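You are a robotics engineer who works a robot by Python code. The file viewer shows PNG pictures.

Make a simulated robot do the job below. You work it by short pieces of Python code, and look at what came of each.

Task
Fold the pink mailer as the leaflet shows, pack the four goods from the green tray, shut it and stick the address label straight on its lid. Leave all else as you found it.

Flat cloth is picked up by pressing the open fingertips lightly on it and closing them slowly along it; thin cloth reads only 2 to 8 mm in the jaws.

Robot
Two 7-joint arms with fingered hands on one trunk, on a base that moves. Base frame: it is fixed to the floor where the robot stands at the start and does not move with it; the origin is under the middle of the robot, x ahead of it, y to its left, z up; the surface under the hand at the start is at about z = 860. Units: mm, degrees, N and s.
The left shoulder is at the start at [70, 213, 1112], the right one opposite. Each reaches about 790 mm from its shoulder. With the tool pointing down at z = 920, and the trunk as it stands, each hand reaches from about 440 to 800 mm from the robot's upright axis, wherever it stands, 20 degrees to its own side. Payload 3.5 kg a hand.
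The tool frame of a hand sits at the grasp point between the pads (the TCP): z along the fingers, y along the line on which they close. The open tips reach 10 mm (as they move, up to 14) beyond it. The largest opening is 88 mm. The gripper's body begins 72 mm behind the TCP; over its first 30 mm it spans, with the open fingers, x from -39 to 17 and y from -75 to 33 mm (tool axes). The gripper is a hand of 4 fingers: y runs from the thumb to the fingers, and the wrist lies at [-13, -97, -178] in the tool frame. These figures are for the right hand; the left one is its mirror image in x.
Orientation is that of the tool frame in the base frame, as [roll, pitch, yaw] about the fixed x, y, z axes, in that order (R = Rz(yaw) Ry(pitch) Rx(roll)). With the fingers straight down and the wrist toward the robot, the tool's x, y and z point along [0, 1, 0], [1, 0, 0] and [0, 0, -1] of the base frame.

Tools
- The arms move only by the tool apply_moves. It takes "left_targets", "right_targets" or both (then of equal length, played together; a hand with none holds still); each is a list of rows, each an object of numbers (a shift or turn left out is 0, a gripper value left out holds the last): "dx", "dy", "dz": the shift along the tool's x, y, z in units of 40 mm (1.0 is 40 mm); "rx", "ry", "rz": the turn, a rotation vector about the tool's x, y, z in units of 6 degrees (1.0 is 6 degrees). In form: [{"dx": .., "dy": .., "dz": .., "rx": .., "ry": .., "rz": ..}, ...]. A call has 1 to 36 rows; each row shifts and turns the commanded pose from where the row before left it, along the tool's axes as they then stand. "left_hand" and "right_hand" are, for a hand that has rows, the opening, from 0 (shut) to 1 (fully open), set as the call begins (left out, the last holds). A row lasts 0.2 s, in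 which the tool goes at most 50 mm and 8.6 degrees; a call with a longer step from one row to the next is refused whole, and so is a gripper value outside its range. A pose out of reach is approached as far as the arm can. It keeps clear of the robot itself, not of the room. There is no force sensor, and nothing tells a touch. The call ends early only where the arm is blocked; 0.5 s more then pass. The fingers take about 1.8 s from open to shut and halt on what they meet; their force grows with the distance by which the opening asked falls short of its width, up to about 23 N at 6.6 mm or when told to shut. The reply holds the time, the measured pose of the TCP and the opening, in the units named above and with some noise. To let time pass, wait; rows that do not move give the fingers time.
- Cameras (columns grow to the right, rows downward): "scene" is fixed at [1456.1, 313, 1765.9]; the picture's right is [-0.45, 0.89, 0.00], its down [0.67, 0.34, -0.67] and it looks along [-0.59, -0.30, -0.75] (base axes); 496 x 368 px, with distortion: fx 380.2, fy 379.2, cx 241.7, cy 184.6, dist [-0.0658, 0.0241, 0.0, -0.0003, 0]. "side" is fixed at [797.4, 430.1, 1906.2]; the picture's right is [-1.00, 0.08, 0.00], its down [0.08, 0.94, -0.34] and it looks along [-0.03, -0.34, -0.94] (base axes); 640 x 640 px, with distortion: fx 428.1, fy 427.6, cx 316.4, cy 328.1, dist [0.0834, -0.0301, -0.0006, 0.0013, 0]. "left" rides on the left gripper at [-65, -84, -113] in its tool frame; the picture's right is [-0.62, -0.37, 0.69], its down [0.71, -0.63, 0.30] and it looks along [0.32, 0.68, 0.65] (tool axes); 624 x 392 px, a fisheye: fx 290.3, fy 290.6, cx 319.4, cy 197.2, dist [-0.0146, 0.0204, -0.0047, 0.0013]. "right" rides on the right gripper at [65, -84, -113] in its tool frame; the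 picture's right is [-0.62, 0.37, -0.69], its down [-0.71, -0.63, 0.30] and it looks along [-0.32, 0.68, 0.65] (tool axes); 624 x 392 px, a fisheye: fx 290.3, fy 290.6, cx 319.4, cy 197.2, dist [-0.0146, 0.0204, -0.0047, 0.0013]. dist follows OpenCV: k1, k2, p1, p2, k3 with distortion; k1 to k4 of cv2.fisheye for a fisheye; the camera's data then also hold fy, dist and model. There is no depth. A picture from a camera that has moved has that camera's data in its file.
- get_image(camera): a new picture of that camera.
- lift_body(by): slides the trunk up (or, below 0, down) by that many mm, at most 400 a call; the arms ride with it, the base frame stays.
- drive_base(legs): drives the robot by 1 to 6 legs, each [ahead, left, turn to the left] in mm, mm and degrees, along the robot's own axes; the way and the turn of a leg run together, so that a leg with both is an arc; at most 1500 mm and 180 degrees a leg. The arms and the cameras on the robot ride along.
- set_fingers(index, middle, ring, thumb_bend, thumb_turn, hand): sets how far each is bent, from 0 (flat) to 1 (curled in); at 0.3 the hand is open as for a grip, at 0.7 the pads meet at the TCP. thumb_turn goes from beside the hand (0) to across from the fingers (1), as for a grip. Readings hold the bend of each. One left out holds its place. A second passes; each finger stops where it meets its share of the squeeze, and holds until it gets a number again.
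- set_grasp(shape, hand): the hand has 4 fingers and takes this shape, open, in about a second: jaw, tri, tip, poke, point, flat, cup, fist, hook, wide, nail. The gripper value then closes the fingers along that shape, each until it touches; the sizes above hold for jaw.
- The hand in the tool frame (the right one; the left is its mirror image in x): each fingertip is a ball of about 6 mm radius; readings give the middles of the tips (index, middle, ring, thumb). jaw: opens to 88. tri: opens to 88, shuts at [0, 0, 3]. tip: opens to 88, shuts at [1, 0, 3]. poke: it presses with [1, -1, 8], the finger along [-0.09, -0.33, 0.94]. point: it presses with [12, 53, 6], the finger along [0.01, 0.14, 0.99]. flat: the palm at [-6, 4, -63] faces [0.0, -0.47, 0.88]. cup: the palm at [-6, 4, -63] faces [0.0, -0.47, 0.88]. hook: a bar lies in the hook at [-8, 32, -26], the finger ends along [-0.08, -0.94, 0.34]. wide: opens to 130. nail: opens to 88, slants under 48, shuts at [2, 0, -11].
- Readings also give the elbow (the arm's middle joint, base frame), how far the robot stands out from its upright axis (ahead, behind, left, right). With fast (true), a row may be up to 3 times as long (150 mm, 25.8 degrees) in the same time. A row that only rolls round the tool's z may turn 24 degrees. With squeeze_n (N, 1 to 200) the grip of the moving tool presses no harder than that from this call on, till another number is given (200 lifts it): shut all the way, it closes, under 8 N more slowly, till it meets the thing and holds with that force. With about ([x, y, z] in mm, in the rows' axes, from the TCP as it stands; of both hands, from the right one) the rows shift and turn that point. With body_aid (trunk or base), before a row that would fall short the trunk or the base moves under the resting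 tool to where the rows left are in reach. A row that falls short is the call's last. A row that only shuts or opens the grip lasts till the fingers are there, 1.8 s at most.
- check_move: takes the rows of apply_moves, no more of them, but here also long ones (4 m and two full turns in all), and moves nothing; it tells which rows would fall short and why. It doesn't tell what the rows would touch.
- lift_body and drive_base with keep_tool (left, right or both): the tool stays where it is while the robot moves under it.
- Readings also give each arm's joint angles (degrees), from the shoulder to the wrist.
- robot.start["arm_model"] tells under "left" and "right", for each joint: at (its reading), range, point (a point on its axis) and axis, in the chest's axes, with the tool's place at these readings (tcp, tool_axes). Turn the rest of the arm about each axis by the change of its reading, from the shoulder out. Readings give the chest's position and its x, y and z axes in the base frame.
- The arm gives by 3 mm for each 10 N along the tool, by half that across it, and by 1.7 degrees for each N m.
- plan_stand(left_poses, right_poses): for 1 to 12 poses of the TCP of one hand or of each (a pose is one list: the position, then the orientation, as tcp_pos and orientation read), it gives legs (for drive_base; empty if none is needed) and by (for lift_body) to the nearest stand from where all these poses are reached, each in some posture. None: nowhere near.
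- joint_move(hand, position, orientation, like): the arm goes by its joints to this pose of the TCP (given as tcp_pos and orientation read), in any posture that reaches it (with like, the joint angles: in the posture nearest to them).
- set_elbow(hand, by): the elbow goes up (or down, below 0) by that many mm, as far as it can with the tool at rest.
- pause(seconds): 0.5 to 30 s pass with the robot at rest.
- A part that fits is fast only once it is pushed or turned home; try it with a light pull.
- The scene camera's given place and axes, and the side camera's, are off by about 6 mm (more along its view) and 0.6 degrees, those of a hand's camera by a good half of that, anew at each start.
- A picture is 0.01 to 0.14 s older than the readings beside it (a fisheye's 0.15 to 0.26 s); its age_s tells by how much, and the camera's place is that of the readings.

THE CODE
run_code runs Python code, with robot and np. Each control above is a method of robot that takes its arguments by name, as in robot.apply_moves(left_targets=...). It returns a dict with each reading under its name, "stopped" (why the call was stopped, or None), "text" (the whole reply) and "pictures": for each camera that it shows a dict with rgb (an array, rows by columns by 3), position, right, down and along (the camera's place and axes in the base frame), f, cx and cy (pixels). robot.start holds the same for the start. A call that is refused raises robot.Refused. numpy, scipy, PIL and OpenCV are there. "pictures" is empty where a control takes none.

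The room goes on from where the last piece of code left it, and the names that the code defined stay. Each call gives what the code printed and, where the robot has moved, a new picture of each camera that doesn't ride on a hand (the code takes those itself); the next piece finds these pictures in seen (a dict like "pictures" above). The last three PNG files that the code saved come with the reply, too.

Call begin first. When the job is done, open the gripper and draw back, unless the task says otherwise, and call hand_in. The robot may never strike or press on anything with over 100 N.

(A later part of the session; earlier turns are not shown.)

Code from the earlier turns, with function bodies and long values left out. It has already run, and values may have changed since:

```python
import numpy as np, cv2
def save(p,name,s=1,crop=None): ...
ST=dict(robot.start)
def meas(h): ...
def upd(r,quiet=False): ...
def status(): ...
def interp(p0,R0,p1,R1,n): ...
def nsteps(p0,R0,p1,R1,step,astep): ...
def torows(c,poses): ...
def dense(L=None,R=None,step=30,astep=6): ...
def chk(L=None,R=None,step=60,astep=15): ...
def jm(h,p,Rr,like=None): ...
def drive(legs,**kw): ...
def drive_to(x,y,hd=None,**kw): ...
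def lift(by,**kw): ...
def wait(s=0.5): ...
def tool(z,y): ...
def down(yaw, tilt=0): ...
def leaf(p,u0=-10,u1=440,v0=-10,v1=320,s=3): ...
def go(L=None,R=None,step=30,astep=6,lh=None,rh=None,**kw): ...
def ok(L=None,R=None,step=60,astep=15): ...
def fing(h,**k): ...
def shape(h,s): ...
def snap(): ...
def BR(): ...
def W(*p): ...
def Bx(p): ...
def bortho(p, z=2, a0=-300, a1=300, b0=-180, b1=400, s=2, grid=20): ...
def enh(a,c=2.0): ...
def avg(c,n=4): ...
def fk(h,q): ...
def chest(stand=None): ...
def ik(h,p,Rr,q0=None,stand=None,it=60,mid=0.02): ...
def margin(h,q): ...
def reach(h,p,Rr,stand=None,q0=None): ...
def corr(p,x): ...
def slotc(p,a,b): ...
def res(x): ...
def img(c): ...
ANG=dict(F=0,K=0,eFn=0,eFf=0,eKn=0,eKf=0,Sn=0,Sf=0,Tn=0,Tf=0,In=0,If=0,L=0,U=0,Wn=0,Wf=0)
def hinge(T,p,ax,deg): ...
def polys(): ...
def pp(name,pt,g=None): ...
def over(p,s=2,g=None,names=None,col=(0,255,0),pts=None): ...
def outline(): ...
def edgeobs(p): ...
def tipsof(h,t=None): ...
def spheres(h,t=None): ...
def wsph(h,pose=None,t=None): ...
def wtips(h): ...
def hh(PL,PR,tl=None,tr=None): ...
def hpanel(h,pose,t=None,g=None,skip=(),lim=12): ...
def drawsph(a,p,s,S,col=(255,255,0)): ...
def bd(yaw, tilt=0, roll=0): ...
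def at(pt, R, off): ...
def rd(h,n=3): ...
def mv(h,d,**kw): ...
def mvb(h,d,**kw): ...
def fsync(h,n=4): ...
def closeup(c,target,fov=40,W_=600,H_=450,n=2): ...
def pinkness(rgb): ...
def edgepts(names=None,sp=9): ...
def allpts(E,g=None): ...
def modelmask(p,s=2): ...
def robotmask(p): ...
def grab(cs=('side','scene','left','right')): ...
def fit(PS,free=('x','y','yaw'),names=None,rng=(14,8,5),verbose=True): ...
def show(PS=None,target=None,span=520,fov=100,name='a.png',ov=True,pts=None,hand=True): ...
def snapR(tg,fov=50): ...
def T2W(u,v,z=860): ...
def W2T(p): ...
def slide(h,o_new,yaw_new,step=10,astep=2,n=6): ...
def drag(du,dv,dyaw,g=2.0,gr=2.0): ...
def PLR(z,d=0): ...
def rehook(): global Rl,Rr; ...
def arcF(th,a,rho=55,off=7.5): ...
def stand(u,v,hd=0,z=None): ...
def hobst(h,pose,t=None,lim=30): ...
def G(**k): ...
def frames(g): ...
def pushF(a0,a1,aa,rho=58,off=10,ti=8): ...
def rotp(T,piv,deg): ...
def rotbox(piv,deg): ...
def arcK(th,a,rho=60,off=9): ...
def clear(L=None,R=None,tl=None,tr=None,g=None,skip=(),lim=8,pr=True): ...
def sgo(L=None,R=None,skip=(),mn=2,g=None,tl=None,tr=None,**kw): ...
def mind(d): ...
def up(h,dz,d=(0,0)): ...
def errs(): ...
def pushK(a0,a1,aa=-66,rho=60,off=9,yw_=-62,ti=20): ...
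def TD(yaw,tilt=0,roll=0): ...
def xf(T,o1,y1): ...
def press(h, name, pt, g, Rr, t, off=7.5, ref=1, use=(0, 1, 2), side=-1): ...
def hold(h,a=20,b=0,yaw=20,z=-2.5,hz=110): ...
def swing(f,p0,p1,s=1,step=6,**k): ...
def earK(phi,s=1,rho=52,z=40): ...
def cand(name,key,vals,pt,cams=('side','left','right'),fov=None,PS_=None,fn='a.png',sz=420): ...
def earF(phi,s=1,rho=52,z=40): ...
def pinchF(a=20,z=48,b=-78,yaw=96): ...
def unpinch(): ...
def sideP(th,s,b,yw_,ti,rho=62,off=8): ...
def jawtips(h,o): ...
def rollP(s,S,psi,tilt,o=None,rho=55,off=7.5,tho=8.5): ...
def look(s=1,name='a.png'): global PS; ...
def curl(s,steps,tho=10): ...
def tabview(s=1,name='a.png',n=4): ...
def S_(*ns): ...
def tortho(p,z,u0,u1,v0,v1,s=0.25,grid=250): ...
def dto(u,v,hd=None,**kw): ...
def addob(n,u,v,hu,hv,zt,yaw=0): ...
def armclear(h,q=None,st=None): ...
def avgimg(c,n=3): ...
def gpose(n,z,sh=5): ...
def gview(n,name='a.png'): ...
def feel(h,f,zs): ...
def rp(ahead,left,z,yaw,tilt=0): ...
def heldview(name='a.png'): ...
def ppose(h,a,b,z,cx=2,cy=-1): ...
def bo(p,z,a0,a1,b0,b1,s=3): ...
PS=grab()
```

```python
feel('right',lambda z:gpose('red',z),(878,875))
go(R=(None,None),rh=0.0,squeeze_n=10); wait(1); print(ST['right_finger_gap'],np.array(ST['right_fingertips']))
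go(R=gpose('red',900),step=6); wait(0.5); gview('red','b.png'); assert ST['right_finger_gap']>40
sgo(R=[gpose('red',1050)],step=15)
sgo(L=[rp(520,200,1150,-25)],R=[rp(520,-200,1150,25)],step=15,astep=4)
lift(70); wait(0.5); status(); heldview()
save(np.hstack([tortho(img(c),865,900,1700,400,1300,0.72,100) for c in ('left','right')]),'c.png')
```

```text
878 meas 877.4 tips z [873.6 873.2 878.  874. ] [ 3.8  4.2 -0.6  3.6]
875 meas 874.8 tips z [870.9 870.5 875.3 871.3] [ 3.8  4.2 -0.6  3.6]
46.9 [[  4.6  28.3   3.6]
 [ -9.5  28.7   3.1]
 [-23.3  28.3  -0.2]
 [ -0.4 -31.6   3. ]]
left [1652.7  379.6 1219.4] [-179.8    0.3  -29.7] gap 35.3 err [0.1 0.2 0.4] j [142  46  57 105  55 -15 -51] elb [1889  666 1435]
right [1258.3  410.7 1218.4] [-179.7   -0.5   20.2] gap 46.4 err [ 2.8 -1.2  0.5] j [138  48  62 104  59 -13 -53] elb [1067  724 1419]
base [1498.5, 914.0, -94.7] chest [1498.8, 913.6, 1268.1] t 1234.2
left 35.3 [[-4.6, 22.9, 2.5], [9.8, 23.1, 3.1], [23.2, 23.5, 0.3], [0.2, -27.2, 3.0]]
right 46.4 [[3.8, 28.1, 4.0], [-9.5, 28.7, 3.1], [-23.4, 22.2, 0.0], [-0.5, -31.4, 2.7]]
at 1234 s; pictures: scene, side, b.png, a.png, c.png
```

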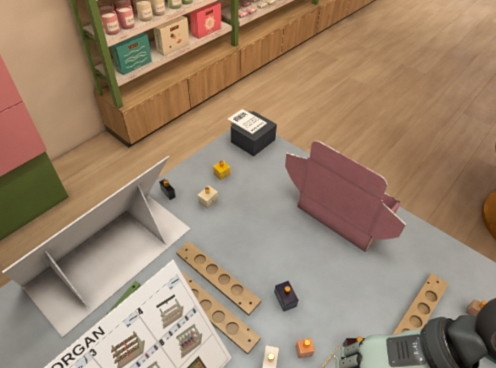

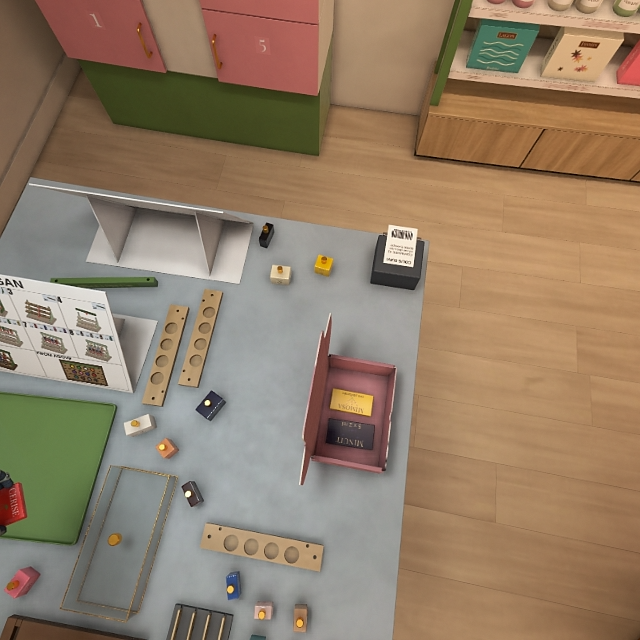

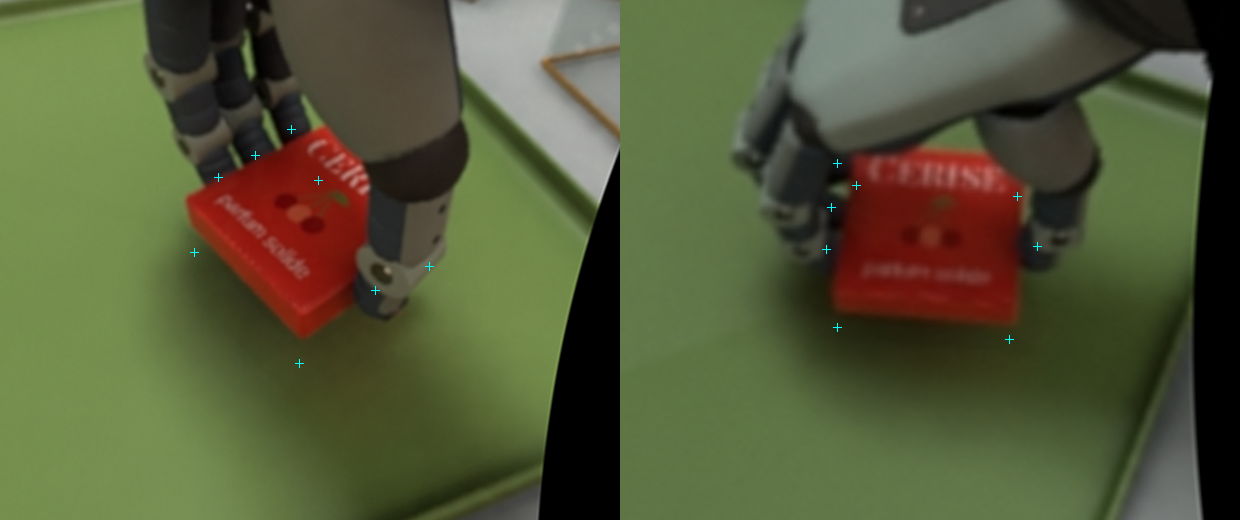

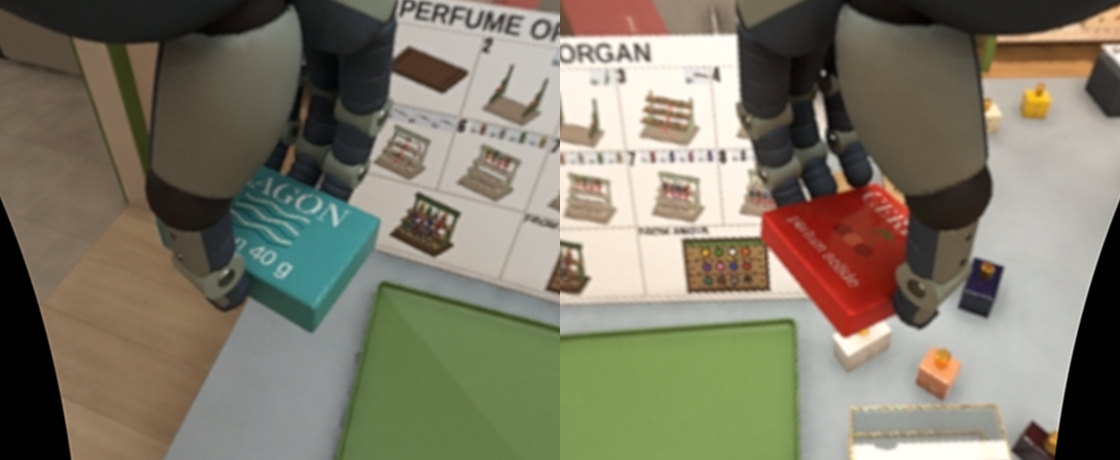

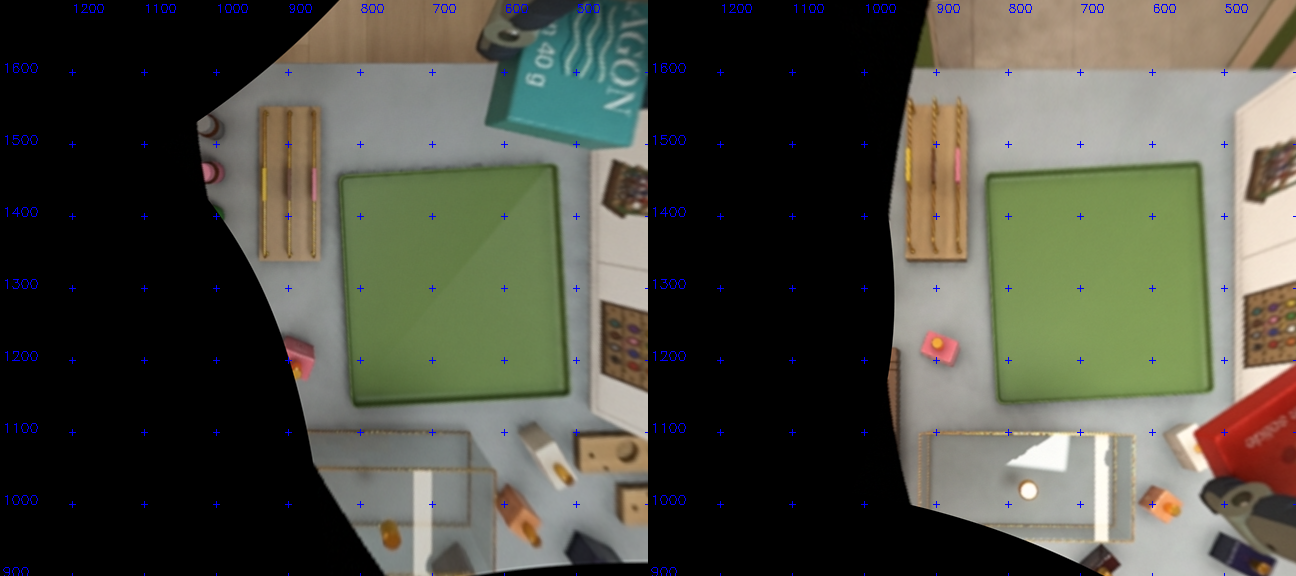

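```python
lift(-70); wait(0.5)
sgo(L=[(T2W(1470,740,1100),TD(-100))],R=[gpose('red',1050)],step=15,astep=4)
sgo(R=[gpose('red',895)],step=12); wait(0.5); print(np.array(ST['right_fingertips'])); gview('red','b.png')
feel('right',lambda z:gpose('red',z),(884,881,879))
gview('red','a.png')
```

```text
[[  5.   26.8   2.9]
 [ -9.1  26.6   2.7]
 [-23.4  22.2   0. ]
 [  0.  -33.2   1.5]]
884 meas 883.5 tips z [880.7 881.  883.7 881.8] [2.9 2.7 0.  1.5]
881 meas 881.7 tips z [879.1 878.9 882.  879.9] [2.9 3.1 0.  1.5]
879 meas 882.1 tips z [879.6 879.4 883.8 880.1] [ 2.9  3.1 -1.3  1.5]
at 1249 s; pictures: scene, side, b.png, a.png
```

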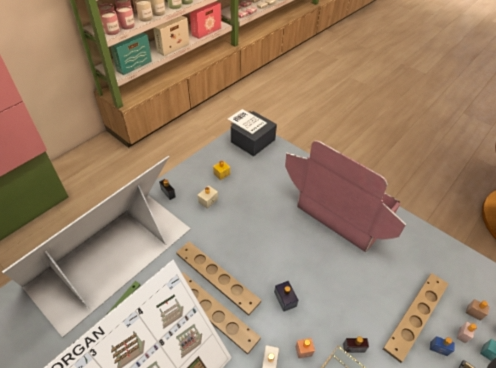

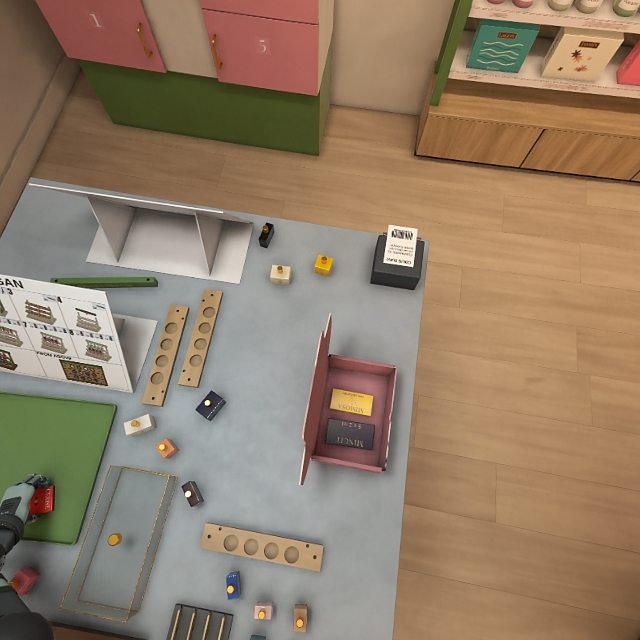

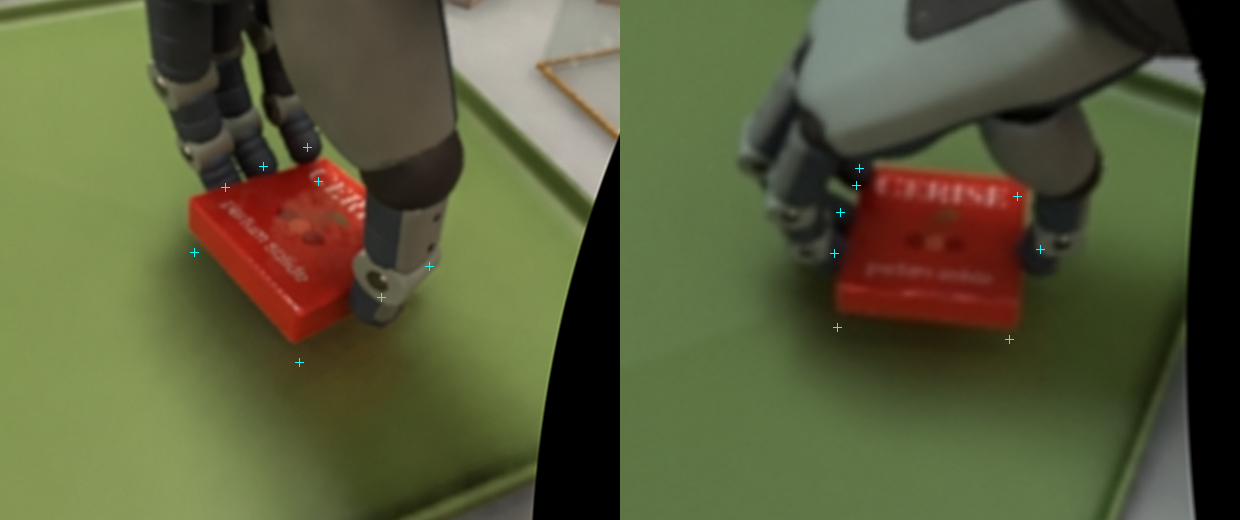

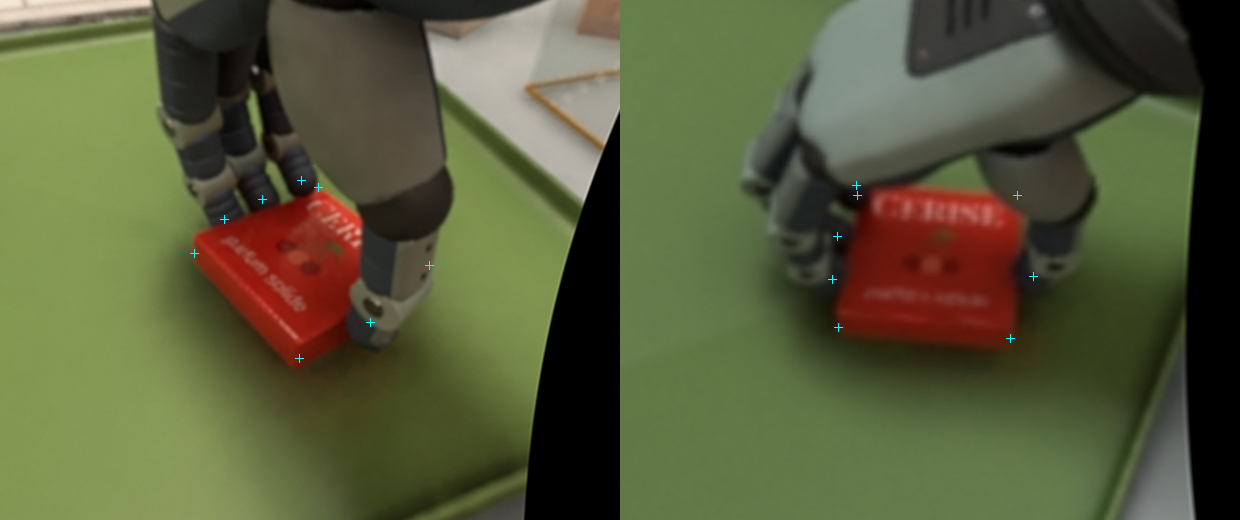

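```python
go(R=gpose('red',881.5),step=3); go(R=(None,None),rh=0.78); wait(1)
go(R=gpose('red',925),step=8); shape('right','tri'); wait(1); go(R=(None,None),rh=0.78); wait(1); print(np.array(ST['right_fingertips']),ST['right_finger_gap'])
go(R=gpose('red',888,2),step=8); wait(); gview('red','a.png')
```

```text
[[  6.9  39.9   3.4]
 [ -7.1  40.2   3.7]
 [-20.6  -5.1 -46.1]
 [  0.1 -40.8   3.1]] 69.1
at 1260 s; pictures: scene, side, a.png
```

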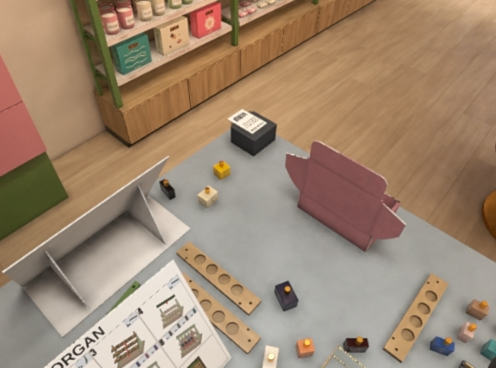

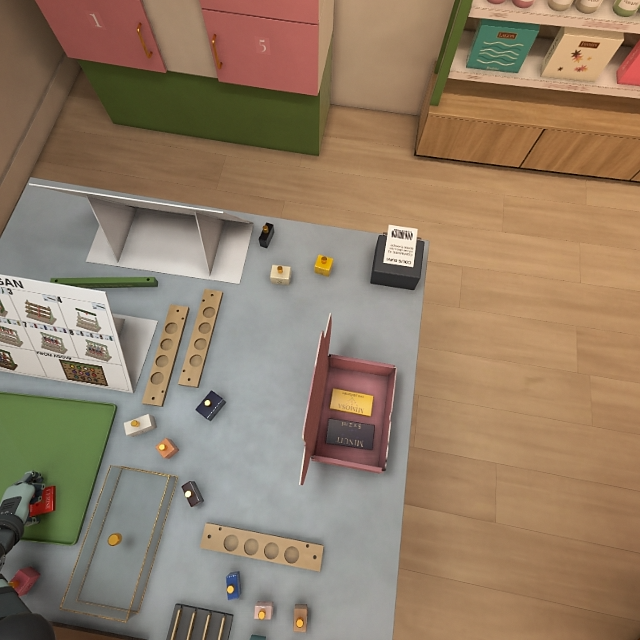

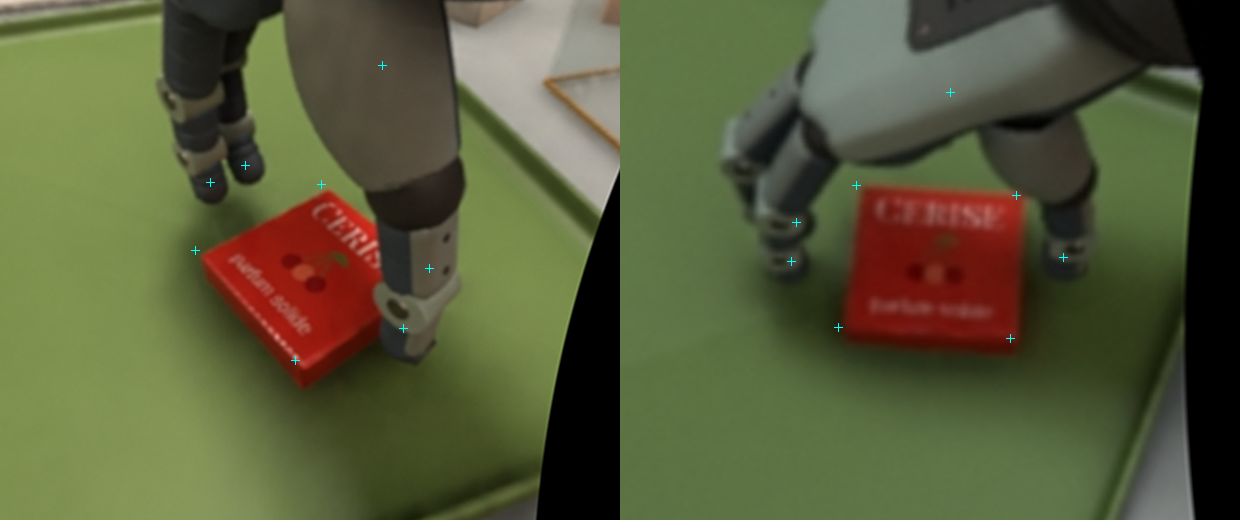

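```python
def rpose(z):
    p,R_=gpose('red',z,-1); return (p+R_@np.array([0,-2,0.]),R_)
feel('right',rpose,(879,875.5,874))
go(R=(None,None),rh=0.0,squeeze_n=10); wait(1); print(ST['right_finger_gap'],np.array(ST['right_fingertips']))
go(R=rpose(900),step=6); wait(3); gview('red','b.png'); assert ST['right_finger_gap']>40
sgo(R=[rpose(1050)],step=15)
sgo(L=[rp(520,200,1150,-25)],R=[rp(520,-200,1150,25)],step=15,astep=4)
lift(70); wait(3); heldview()
```

```text
879 meas 878.1 tips z [874.8 874.5 924.2 874.9] [  3.4   3.7 -46.1   3.1]
875.5 meas 875.1 tips z [871.8 871.5 921.2 871.9] [  3.4   3.7 -46.1   3.1]
874 meas 874.4 tips z [871.2 872.  920.4 870.8] [  3.4   2.6 -46.1   3.1]
47.3 [[  7.2  26.7   2.5]
 [ -7.5  25.7   3.1]
 [-20.7  -5.4 -48. ]
 [ -1.  -33.5   3.2]]
left 35.3 [[-4.6, 22.9, 2.5], [8.3, 23.1, 3.0], [24.1, 22.5, -0.7], [-0.5, -27.1, 3.7]]
right 46.1 [[7.7, 25.9, 3.1], [-7.5, 25.7, 3.1], [-21.0, -2.4, -55.2], [0.6, -34.0, 2.9]]
at 1283 s; pictures: scene, side, b.png, a.png
```

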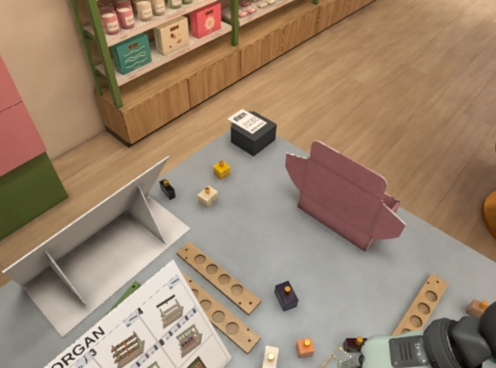

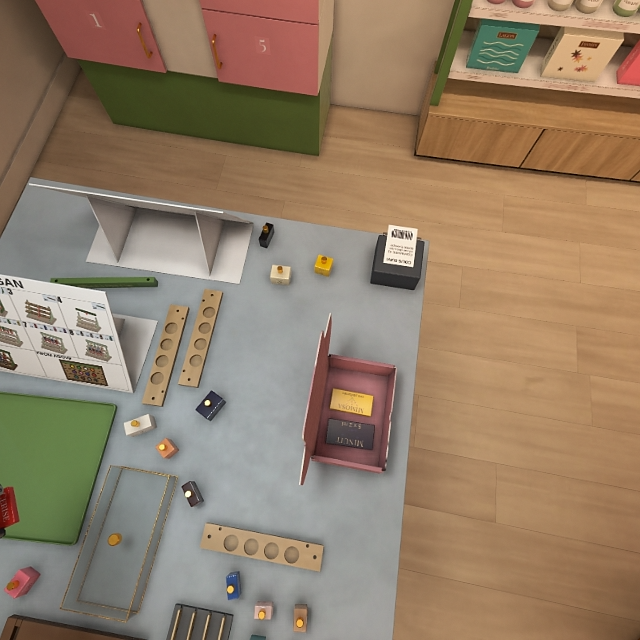

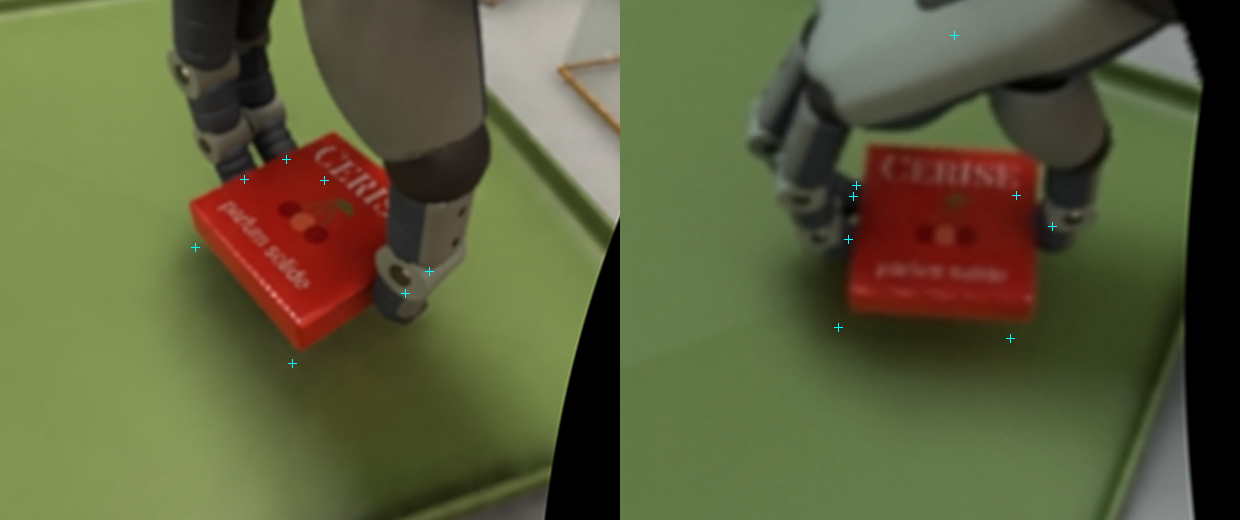

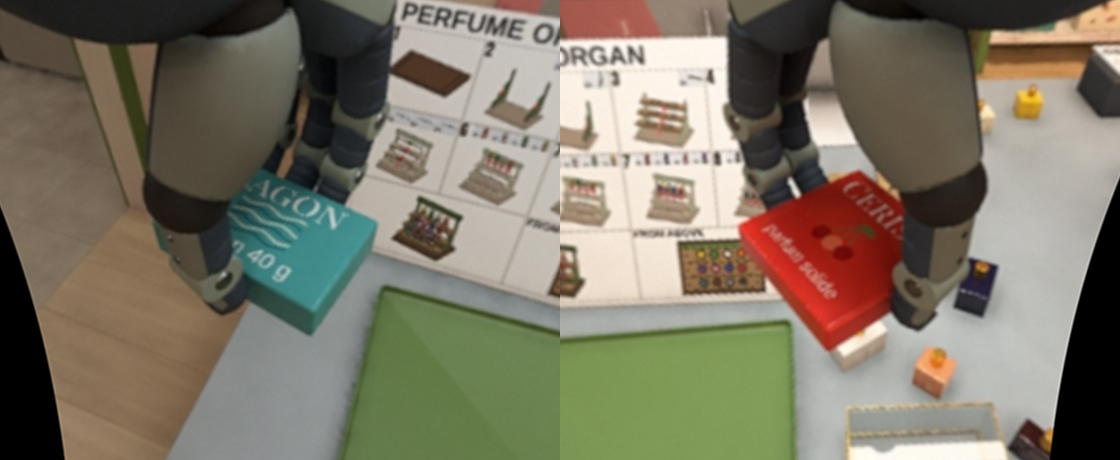

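```python
dto(1180,1580,-90); print(ST['left_finger_gap'],ST['right_finger_gap'])
dto(20,1580,0); print(ST['left_finger_gap'],ST['right_finger_gap'])
dto(20,450); wait(0.5); heldview('b.png')
PS=grab(); fit(PS,free=('x','y','yaw'))
sgo(L=[rp(500,230,1200,-50)],R=[rp(480,-260,1200,35)],step=15,astep=4)
lift(1160-ST['chest position'][2]); wait(0.5)
save(enh(bo(avgimg('side'),14,-130,130,-90,90,4)),'a.png')
```

```text
base [1550.3, 1224.1, -105.0]
  table uv [1182.1 1582.6] -90.1 None
36.0 46.1
base [428.6, 1524.1, -15.7]
  table uv [  21.  1583.1] -0.8 None
35.5 46.0
base [134.1, 432.5, -16.0]
  table uv [ 18.  452.5] -1.1 None
left 35.1 [[-4.6, 22.9, 2.5], [8.3, 23.1, 3.0], [22.9, 23.4, -0.4], [0.0, -25.9, 2.9]]
right 46.6 [[7.8, 24.7, 3.4], [-7.2, 24.5, 3.2], [-21.0, -2.4, -55.2], [0.1, -33.6, 2.5]]
fit {'x': (691.1, 0.2), 'y': (279.9, 0.2), 'yaw': (-105.4, 0.1)} n [193, 185, 222, 219] med 0.49
at 1308 s; pictures: scene, side, b.png, a.png
```

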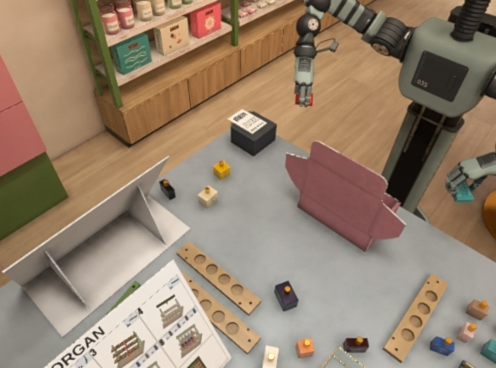

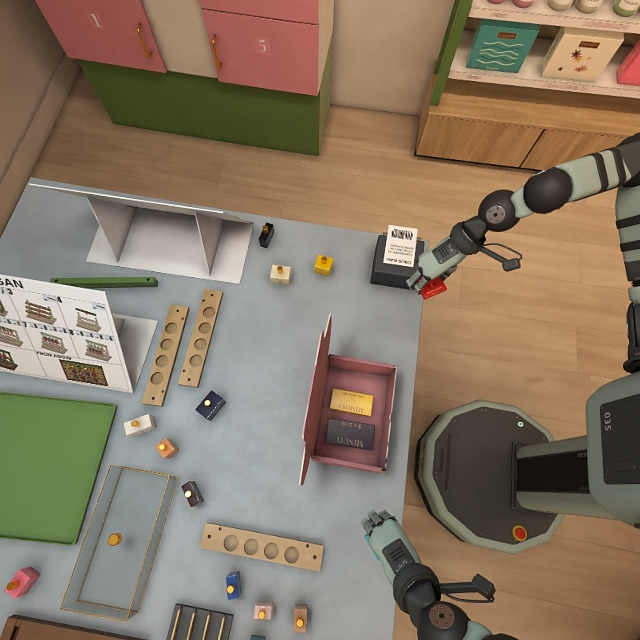

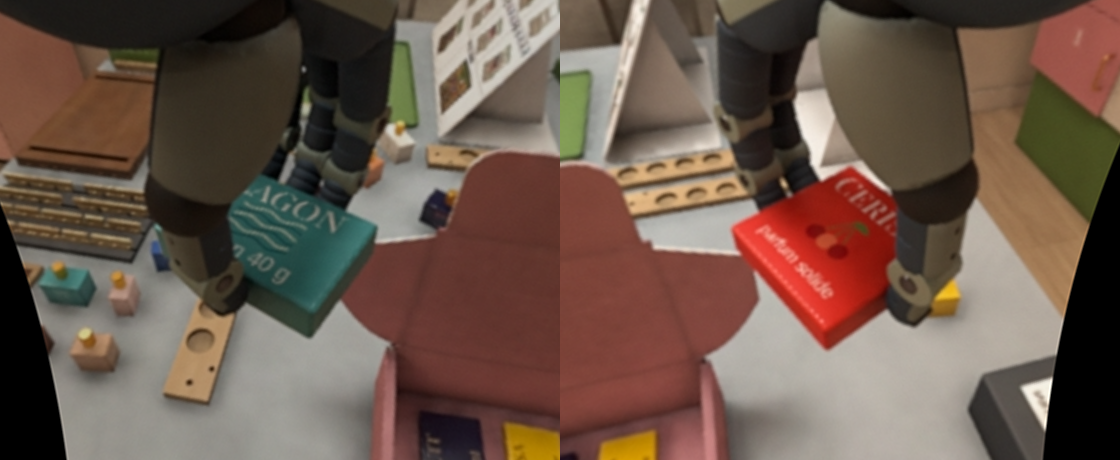

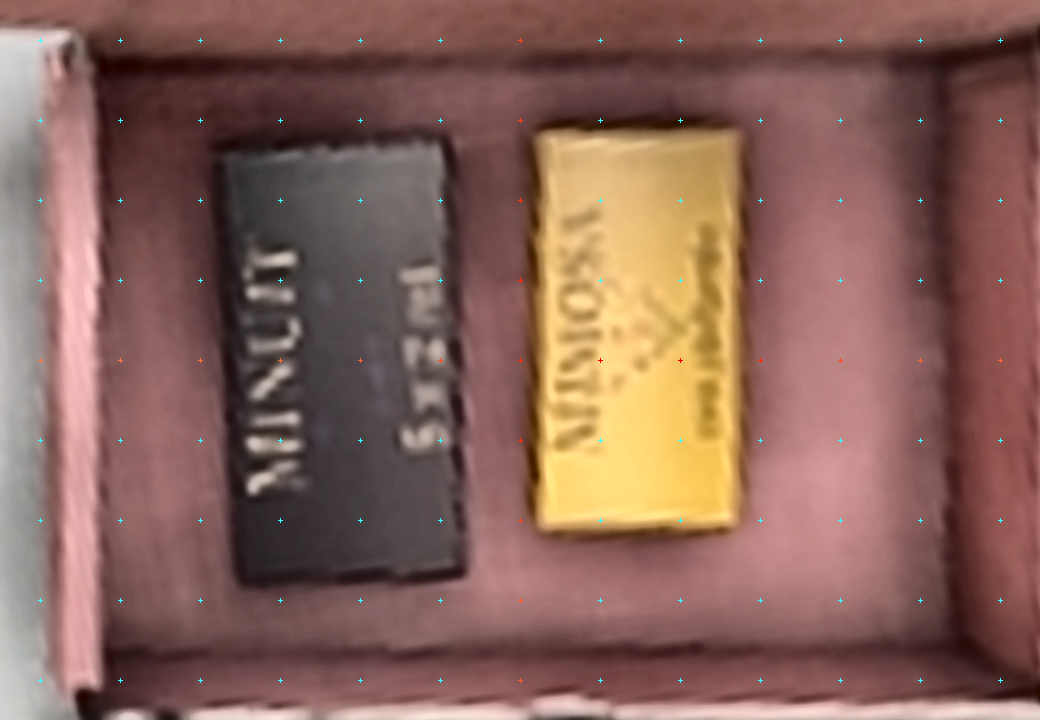

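```python
f=lambda z:ppose('left',-44,2,z,5,-1.6)
sgo(L=[ppose('left',-70,-30,190),f(120),f(40)],step=15,astep=4); wait(); print(errs()); heldview('c.png')
feel('left',f,(30,27.5,26,24.5))
go(L=(None,None),lh=0.6); wait(1); print(ST['left_finger_gap']); heldview('b.png')
go(L=up('left',30),step=8); sgo(L=[f(120),(W(-230,-60,200),bd(40,0))],step=20); wait()
f=lambda z:ppose('right',29.5,7,z,0,-4.3)
sgo(R=[ppose('right',90,-40,200),f(120),f(40)],step=15,astep=4); wait(); print(errs()); heldview('a.png')
```

```text
{'left': [-0.7, -1.2, 0.4], 'right': [-0.3, -1.3, -3.2]}
left 35.4 [[-4.6, 22.9, 2.5], [8.6, 23.2, 3.2], [24.1, 22.8, 0.1], [-0.6, -27.2, 3.4]]
right 46.6 [[7.8, 24.7, 3.4], [-8.2, 25.7, 3.0], [-21.0, -2.4, -55.2], [-0.5, -33.7, 3.1]]
30 meas 890.4 tips z [887.9 887.2 890.4 887. ] [2.5 3.2 0.1 3.4]
27.5 meas 889.0 tips z [886.4 885.7 889.1 886.6] [ 2.5  3.2 -0.2  2.3]
26 meas 889.6 tips z [887.1 886.4 889.9 887.3] [ 2.5  3.2 -0.2  2.3]
24.5 meas 889.3 tips z [886.8 886.1 889.6 887. ] [ 2.5  3.2 -0.2  2.3]
53.2
left 53.2 [[-5.6, 31.9, 4.5], [9.2, 32.9, 2.8], [23.4, 32.4, 0.4], [-0.1, -33.9, 2.2]]
right 46.1 [[6.8, 25.3, 3.1], [-8.2, 26.1, 3.0], [-21.0, -2.4, -55.2], [-0.6, -33.3, 2.4]]
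{'left': [-1.7, 1.8, 0.5], 'right': [1.4, -1.4, -0.3]}
left 53.1 [[-5.6, 31.9, 4.5], [9.2, 32.9, 2.8], [23.4, 32.4, 0.4], [-0.3, -32.9, 2.1]]
right 46.0 [[6.8, 25.3, 3.1], [-6.0, 25.1, 3.9], [-21.0, -2.4, -55.2], [-0.6, -33.3, 2.4]]
at 1338 s; pictures: scene, side, c.png, b.png, a.png
```

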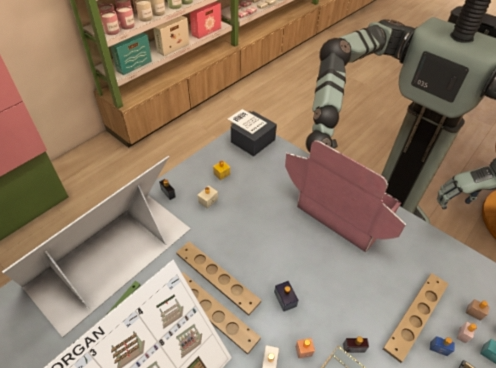

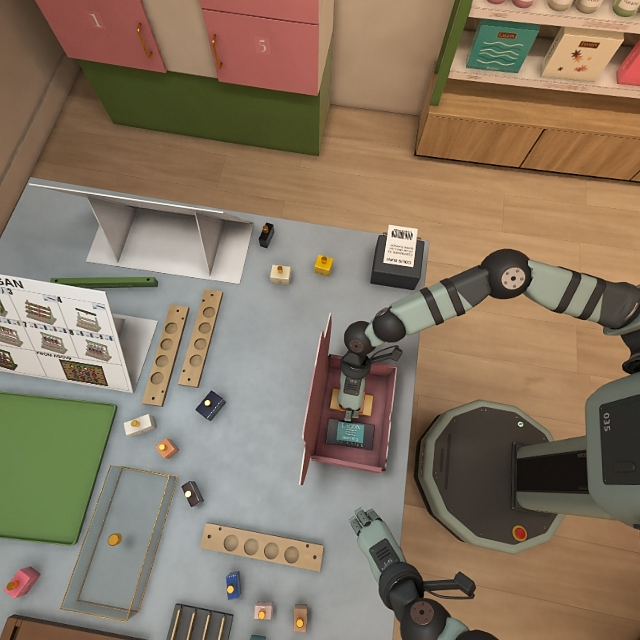

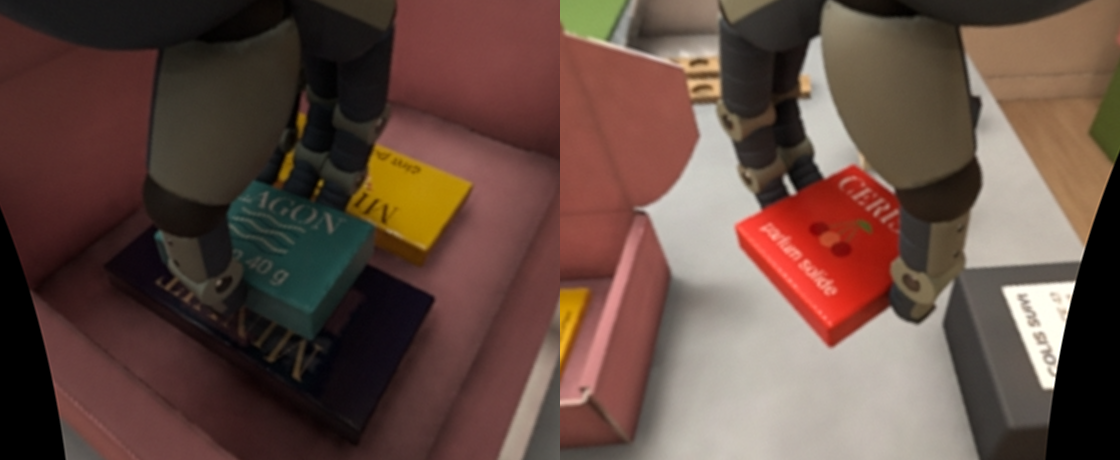

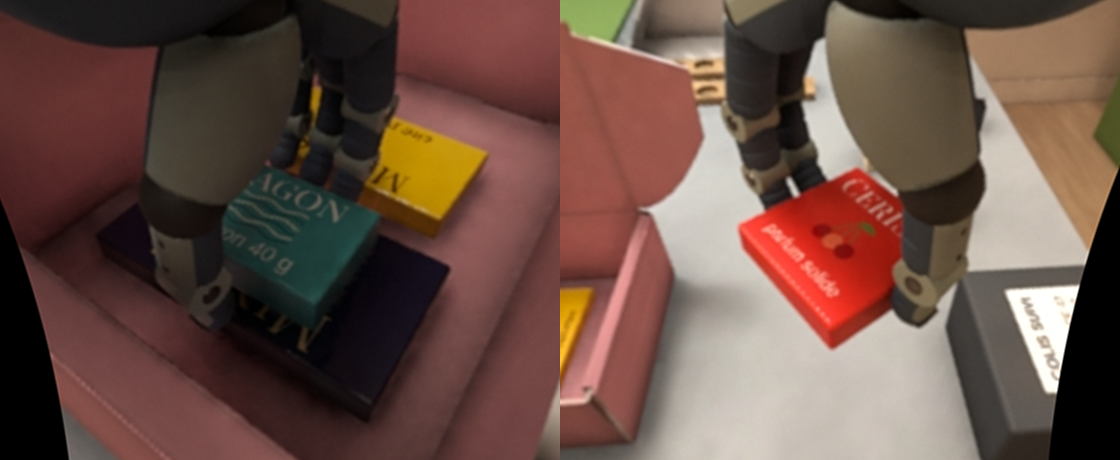

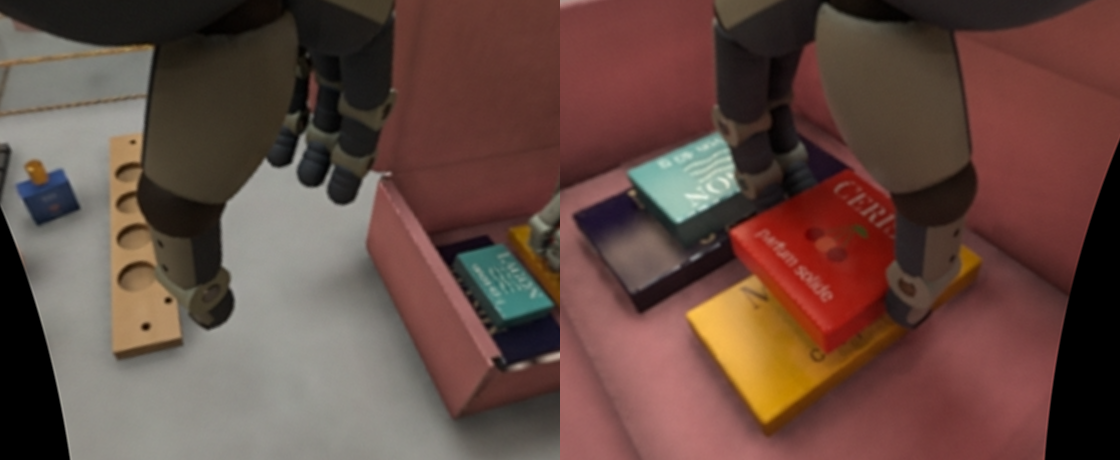

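```python
for z in (31,29,27.5,26,24.5):
    go(R=f(z),step=3); wait(0.5); a=meas('right')[0][2]; wait(0.5); m=(a+meas('right')[0][2])/2-860; print(z,round(m,1))
    if m>z+1.5: break
go(R=(None,None),rh=0.68); wait(1); print(ST['right_finger_gap'])
go(R=up('right',30),step=8); sgo(R=[f(120),(W(200,-80,200),bd(140,0))],step=20); wait()
shape('right','jaw'); wait(1)
PS=grab(); fit(PS,free=('x','y','yaw','F','K','L','U','Wn','Wf'),rng=(6,4)); show(PS,W(0,0,60),380,'a.png')
save(enh(bo(avgimg('side'),26,-130,130,-90,90,4)),'b.png'); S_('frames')
```

```text
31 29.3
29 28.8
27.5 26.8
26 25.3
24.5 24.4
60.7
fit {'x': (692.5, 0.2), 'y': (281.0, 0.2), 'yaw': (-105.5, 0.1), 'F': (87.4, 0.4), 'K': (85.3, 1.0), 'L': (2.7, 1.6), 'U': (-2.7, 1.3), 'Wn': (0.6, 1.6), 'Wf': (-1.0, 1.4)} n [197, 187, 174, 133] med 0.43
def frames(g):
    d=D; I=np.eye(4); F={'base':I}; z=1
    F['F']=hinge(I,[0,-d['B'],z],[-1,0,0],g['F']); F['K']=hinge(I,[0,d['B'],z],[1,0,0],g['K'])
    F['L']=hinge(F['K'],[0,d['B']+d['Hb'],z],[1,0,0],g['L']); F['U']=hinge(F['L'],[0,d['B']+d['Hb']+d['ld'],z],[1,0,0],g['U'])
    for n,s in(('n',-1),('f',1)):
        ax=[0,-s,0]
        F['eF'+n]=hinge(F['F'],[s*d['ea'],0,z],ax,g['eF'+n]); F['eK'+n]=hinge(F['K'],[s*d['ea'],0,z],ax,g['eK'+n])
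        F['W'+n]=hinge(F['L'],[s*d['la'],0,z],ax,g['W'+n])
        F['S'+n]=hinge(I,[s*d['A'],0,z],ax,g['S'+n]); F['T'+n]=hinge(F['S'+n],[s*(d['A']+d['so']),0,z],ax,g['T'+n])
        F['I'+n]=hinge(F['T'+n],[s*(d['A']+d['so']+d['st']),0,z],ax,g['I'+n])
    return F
at 1356 s; pictures: scene, side, a.png, b.png
```

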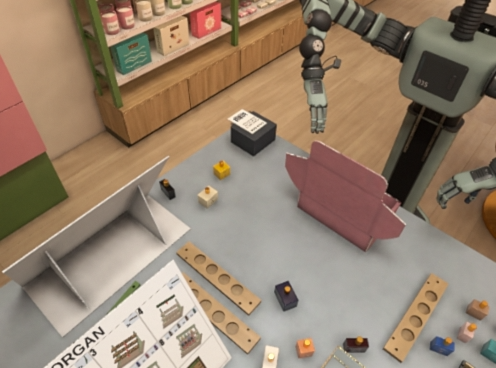

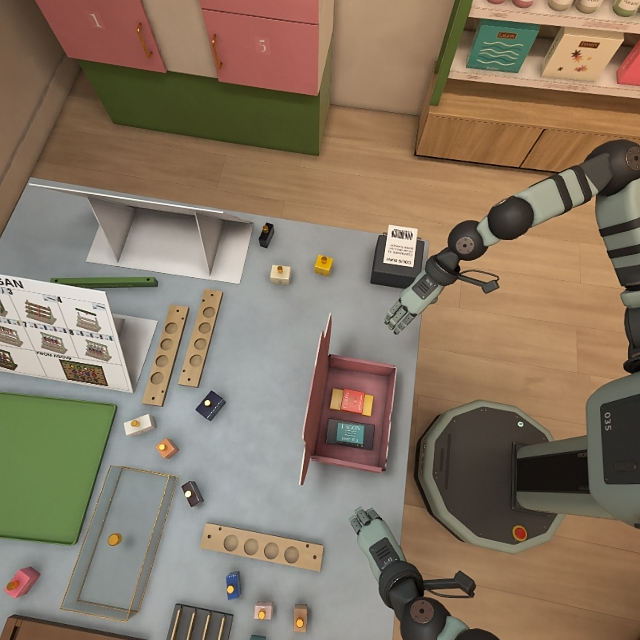

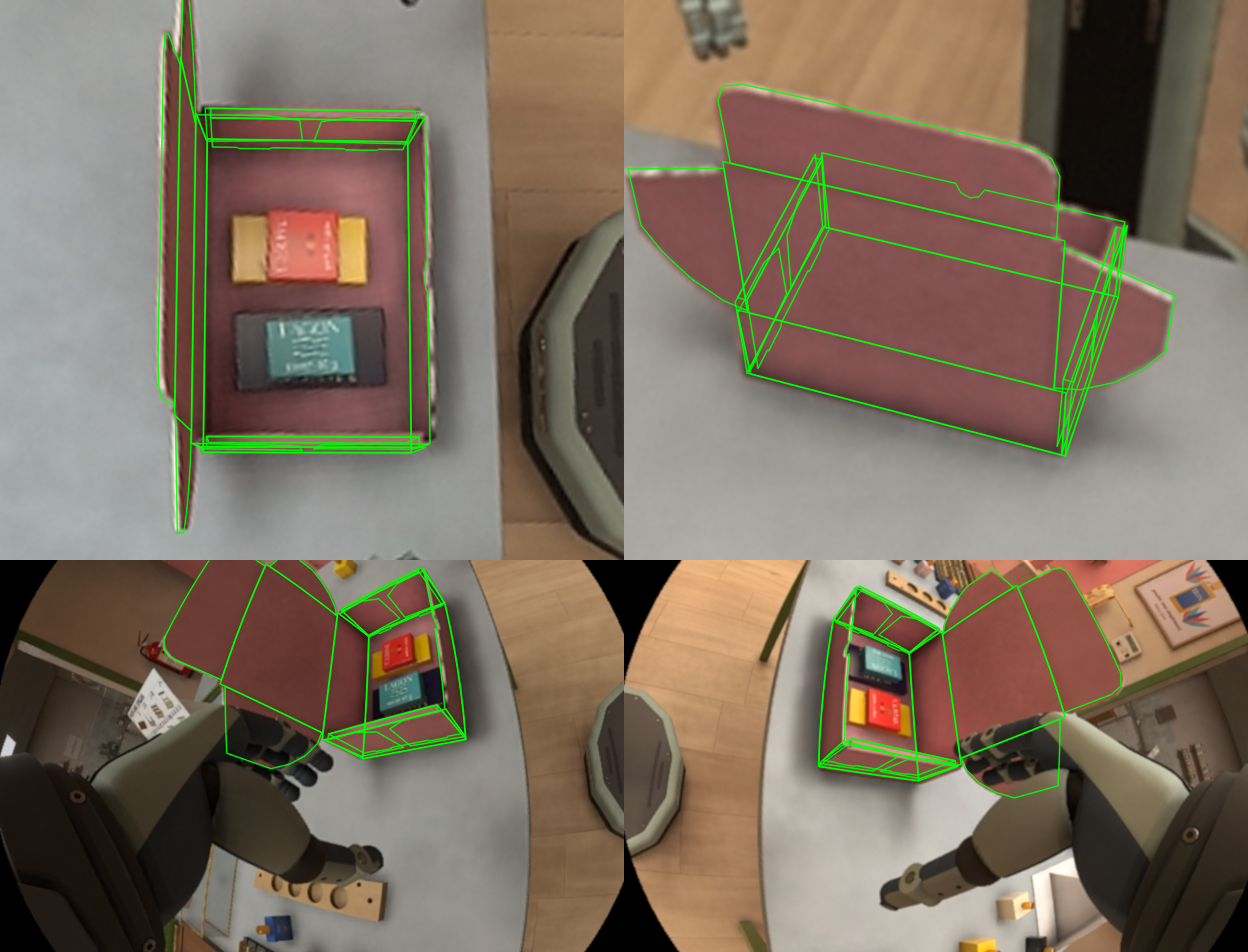

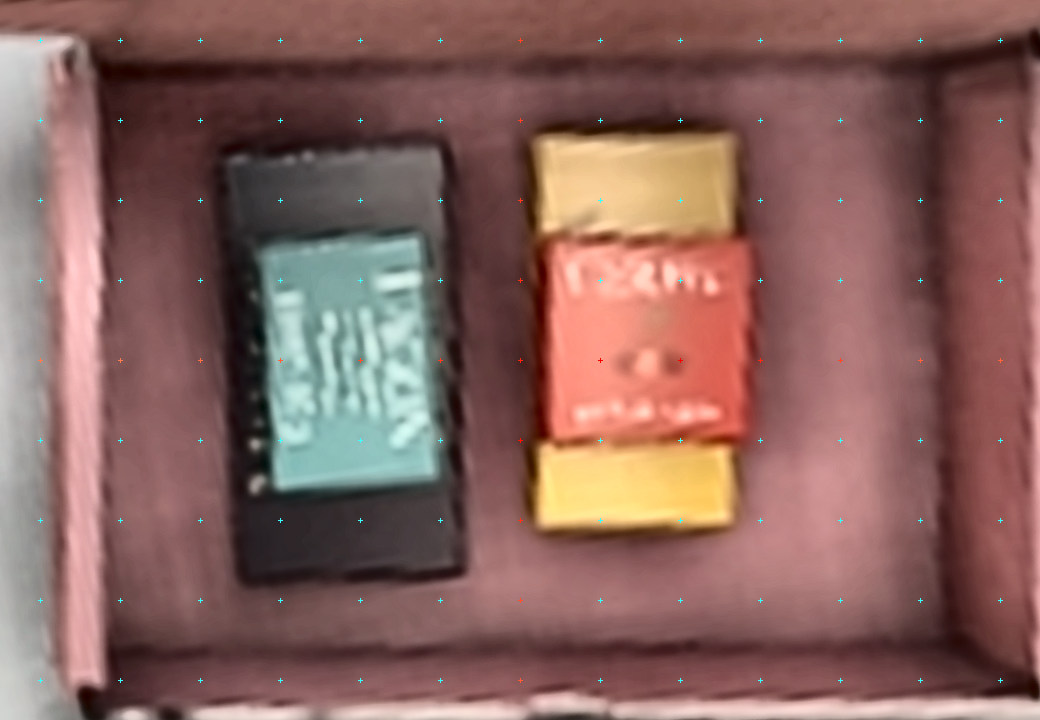

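```python
ANG.update(K=86.5,L=0,U=0,Wn=0,Wf=0); fit(PS,free=('x','y','yaw','L'),rng=(5,4))
def wingP(th,s=1,r=50,sl=98,yaw=150,o=1.0):
    h='right' if s>0 else 'left'; n='Wf' if s>0 else 'Wn'; g=G(**{n:th}); ti=np.interp(th,[0,60,130],[0,8,22])
    R_=bd(yaw if s>0 else 180-yaw,ti); t=jawtips(h,o); rr=np.interp(th,[0,90,130],[r+4,r,r+3])
    return press(h,n,(s*(107+rr),153.5+sl),g,R_,t,off=7.5)
def tuckP(h,a,z=247,dz=0,yaw=90):
    P=pp('U',(a,299.5+z-224)); return (W(P)+[0,0,dz],bd(yaw,0))
cz=1230; q=ST['robot x, y, heading']; st=(q[0],q[1],q[2],cz)
for s,h,o in((1,'right','left'),(-1,'left','right')):
    T=tuckP(o,s*35); print('pinch',Bx(T[0]),reach(o,*T,st,ST[o+'_joint angles']),reach(o,*tuckP(o,s*35,dz=75),st,ST[o+'_joint angles'])[0],hpanel(o,T,jawtips(o,0)))
    for th in (-12,0,30,60,90,110,128):
        P=wingP(th,s); n='Wf' if s>0 else 'Wn'; a=(T,P,jawtips(o,0),jawtips(h,1)) if s>0 else (P,T,jawtips(h,1),jawtips(o,0))
        print(th,Bx(P[0]).round(),round(reach(h,*P,st,ST[h+'_joint angles'])[0]),hpanel(h,P,jawtips(h,1),G(**{n:th})),round(hh(*a)))
```

```text
fit {'x': (692.6, 0.2), 'y': (281.1, 0.2), 'yaw': (-105.4, 0.1), 'L': (0.2, 0.1)} n [192, 185, 175, 127] med 0.43
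pinch [ 35.   92.2 247. ] (4.957678013688149, array([112.1, -18. ,  48. ,  31.8,  56.5, -21.7, -27.7])) 2.0 {'U': (0.2, 35)}
-12 [195.  84. 178.] 42 {'Wf': (-2.9, 5)} 100
0 [200.  75. 178.] 47 {'Wf': (-2.6, 5)} 104
30 [202.  47. 176.] 56 {'Wf': (-2.0, 6)} 109
60 [188.  20. 175.] 59 {'Wf': (-0.4, 6)} 97
90 [159.   5. 171.] 57 {'Wf': (1.5, 8)} 88
110 [136.   4. 167.] 55 {'Wf': (1.5, 8)} 83
128 [118.   9. 164.] 55 {'Wf': (1.5, 26)} 69
pinch [-35.   92.2 247. ] (2.0, array([114.6, -21. ,  37. ,  35.2,  47.2, -29.1, -16.9])) -35.88187038179422 {'U': (0.2, 35)}
-12 [-195.   84.  178.] 46 {'Wn': (-2.9, 5)} 100
0 [-200.   75.  178.] 50 {'Wn': (-2.6, 5)} 104
30 [-202.   47.  176.] 59 {'Wn': (-2.0, 6)} 109
60 [-188.   20.  175.] 58 {'Wn': (-0.4, 6)} 97
90 [-159.    5.  171.] 56 {'Wn': (1.5, 8)} 88
110 [-136.    4.  167.] 54 {'Wn': (1.5, 8)} 83
128 [-118.    9.  164.] 54 {'Wn': (1.5, 26)} 69
at 1356 s; pictures: none, as the robot has not moved
```

```python
sgo(L=[(W(-230,-130,260),bd(60,0))],R=[(W(250,-130,230),bd(130,0))],step=25)
lift(1230-ST['chest position'][2]); dto(110,450,0); status()
for s,h,o in((1,'right','left'),(-1,'left','right')):
    print([round(reach(o,*tuckP(o,s*35,dz=dz),None,ST[o+'_joint angles'])[0]) for dz in (0,75)],[round(reach(h,*wingP(th,s),None,ST[h+'_joint angles'])[0]) for th in (-12,60,128)])
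T=tuckP('left',35)
sgo(L=[(W(-60,40,335),bd(80,0)),tuckP('left',35,dz=78)],step=25,lh=0.5); wait(); 
sgo(L=[T],step=12); wait(); print(errs())
PS=grab(); show(PS,W(40,60,180),380,'a.png',pts=wtips('left'))
```

```text
base [220.9, 405.0, -14.9]
  table uv [109.  448.3] 0.0 None
left [ 712.9  521.2 1192.4] [179.5   0.1  45.6] gap 53.1 err [0. 0. 0.] j [152  62  58 119  64 -18 -56] elb [ 491  811 1364]
right [ 592.2   53.5 1160.5] [179.7   0.1 115.5] gap 83.0 err [0. 0. 0.] j [142  66  63 117  62 -19 -71] elb [ 261  -96 1335]
base [220.9, 405.0, -14.9] chest [223.0, 404.8, 1231.5] t 1361.4
[18, 16] [50, 38, 30]
[18, 16] [53, 40, 31]
{'left': [2.0, 0.2, -1.5], 'right': [1.8, 1.0, -1.4]}
at 1368 s; pictures: scene, side, a.png
```

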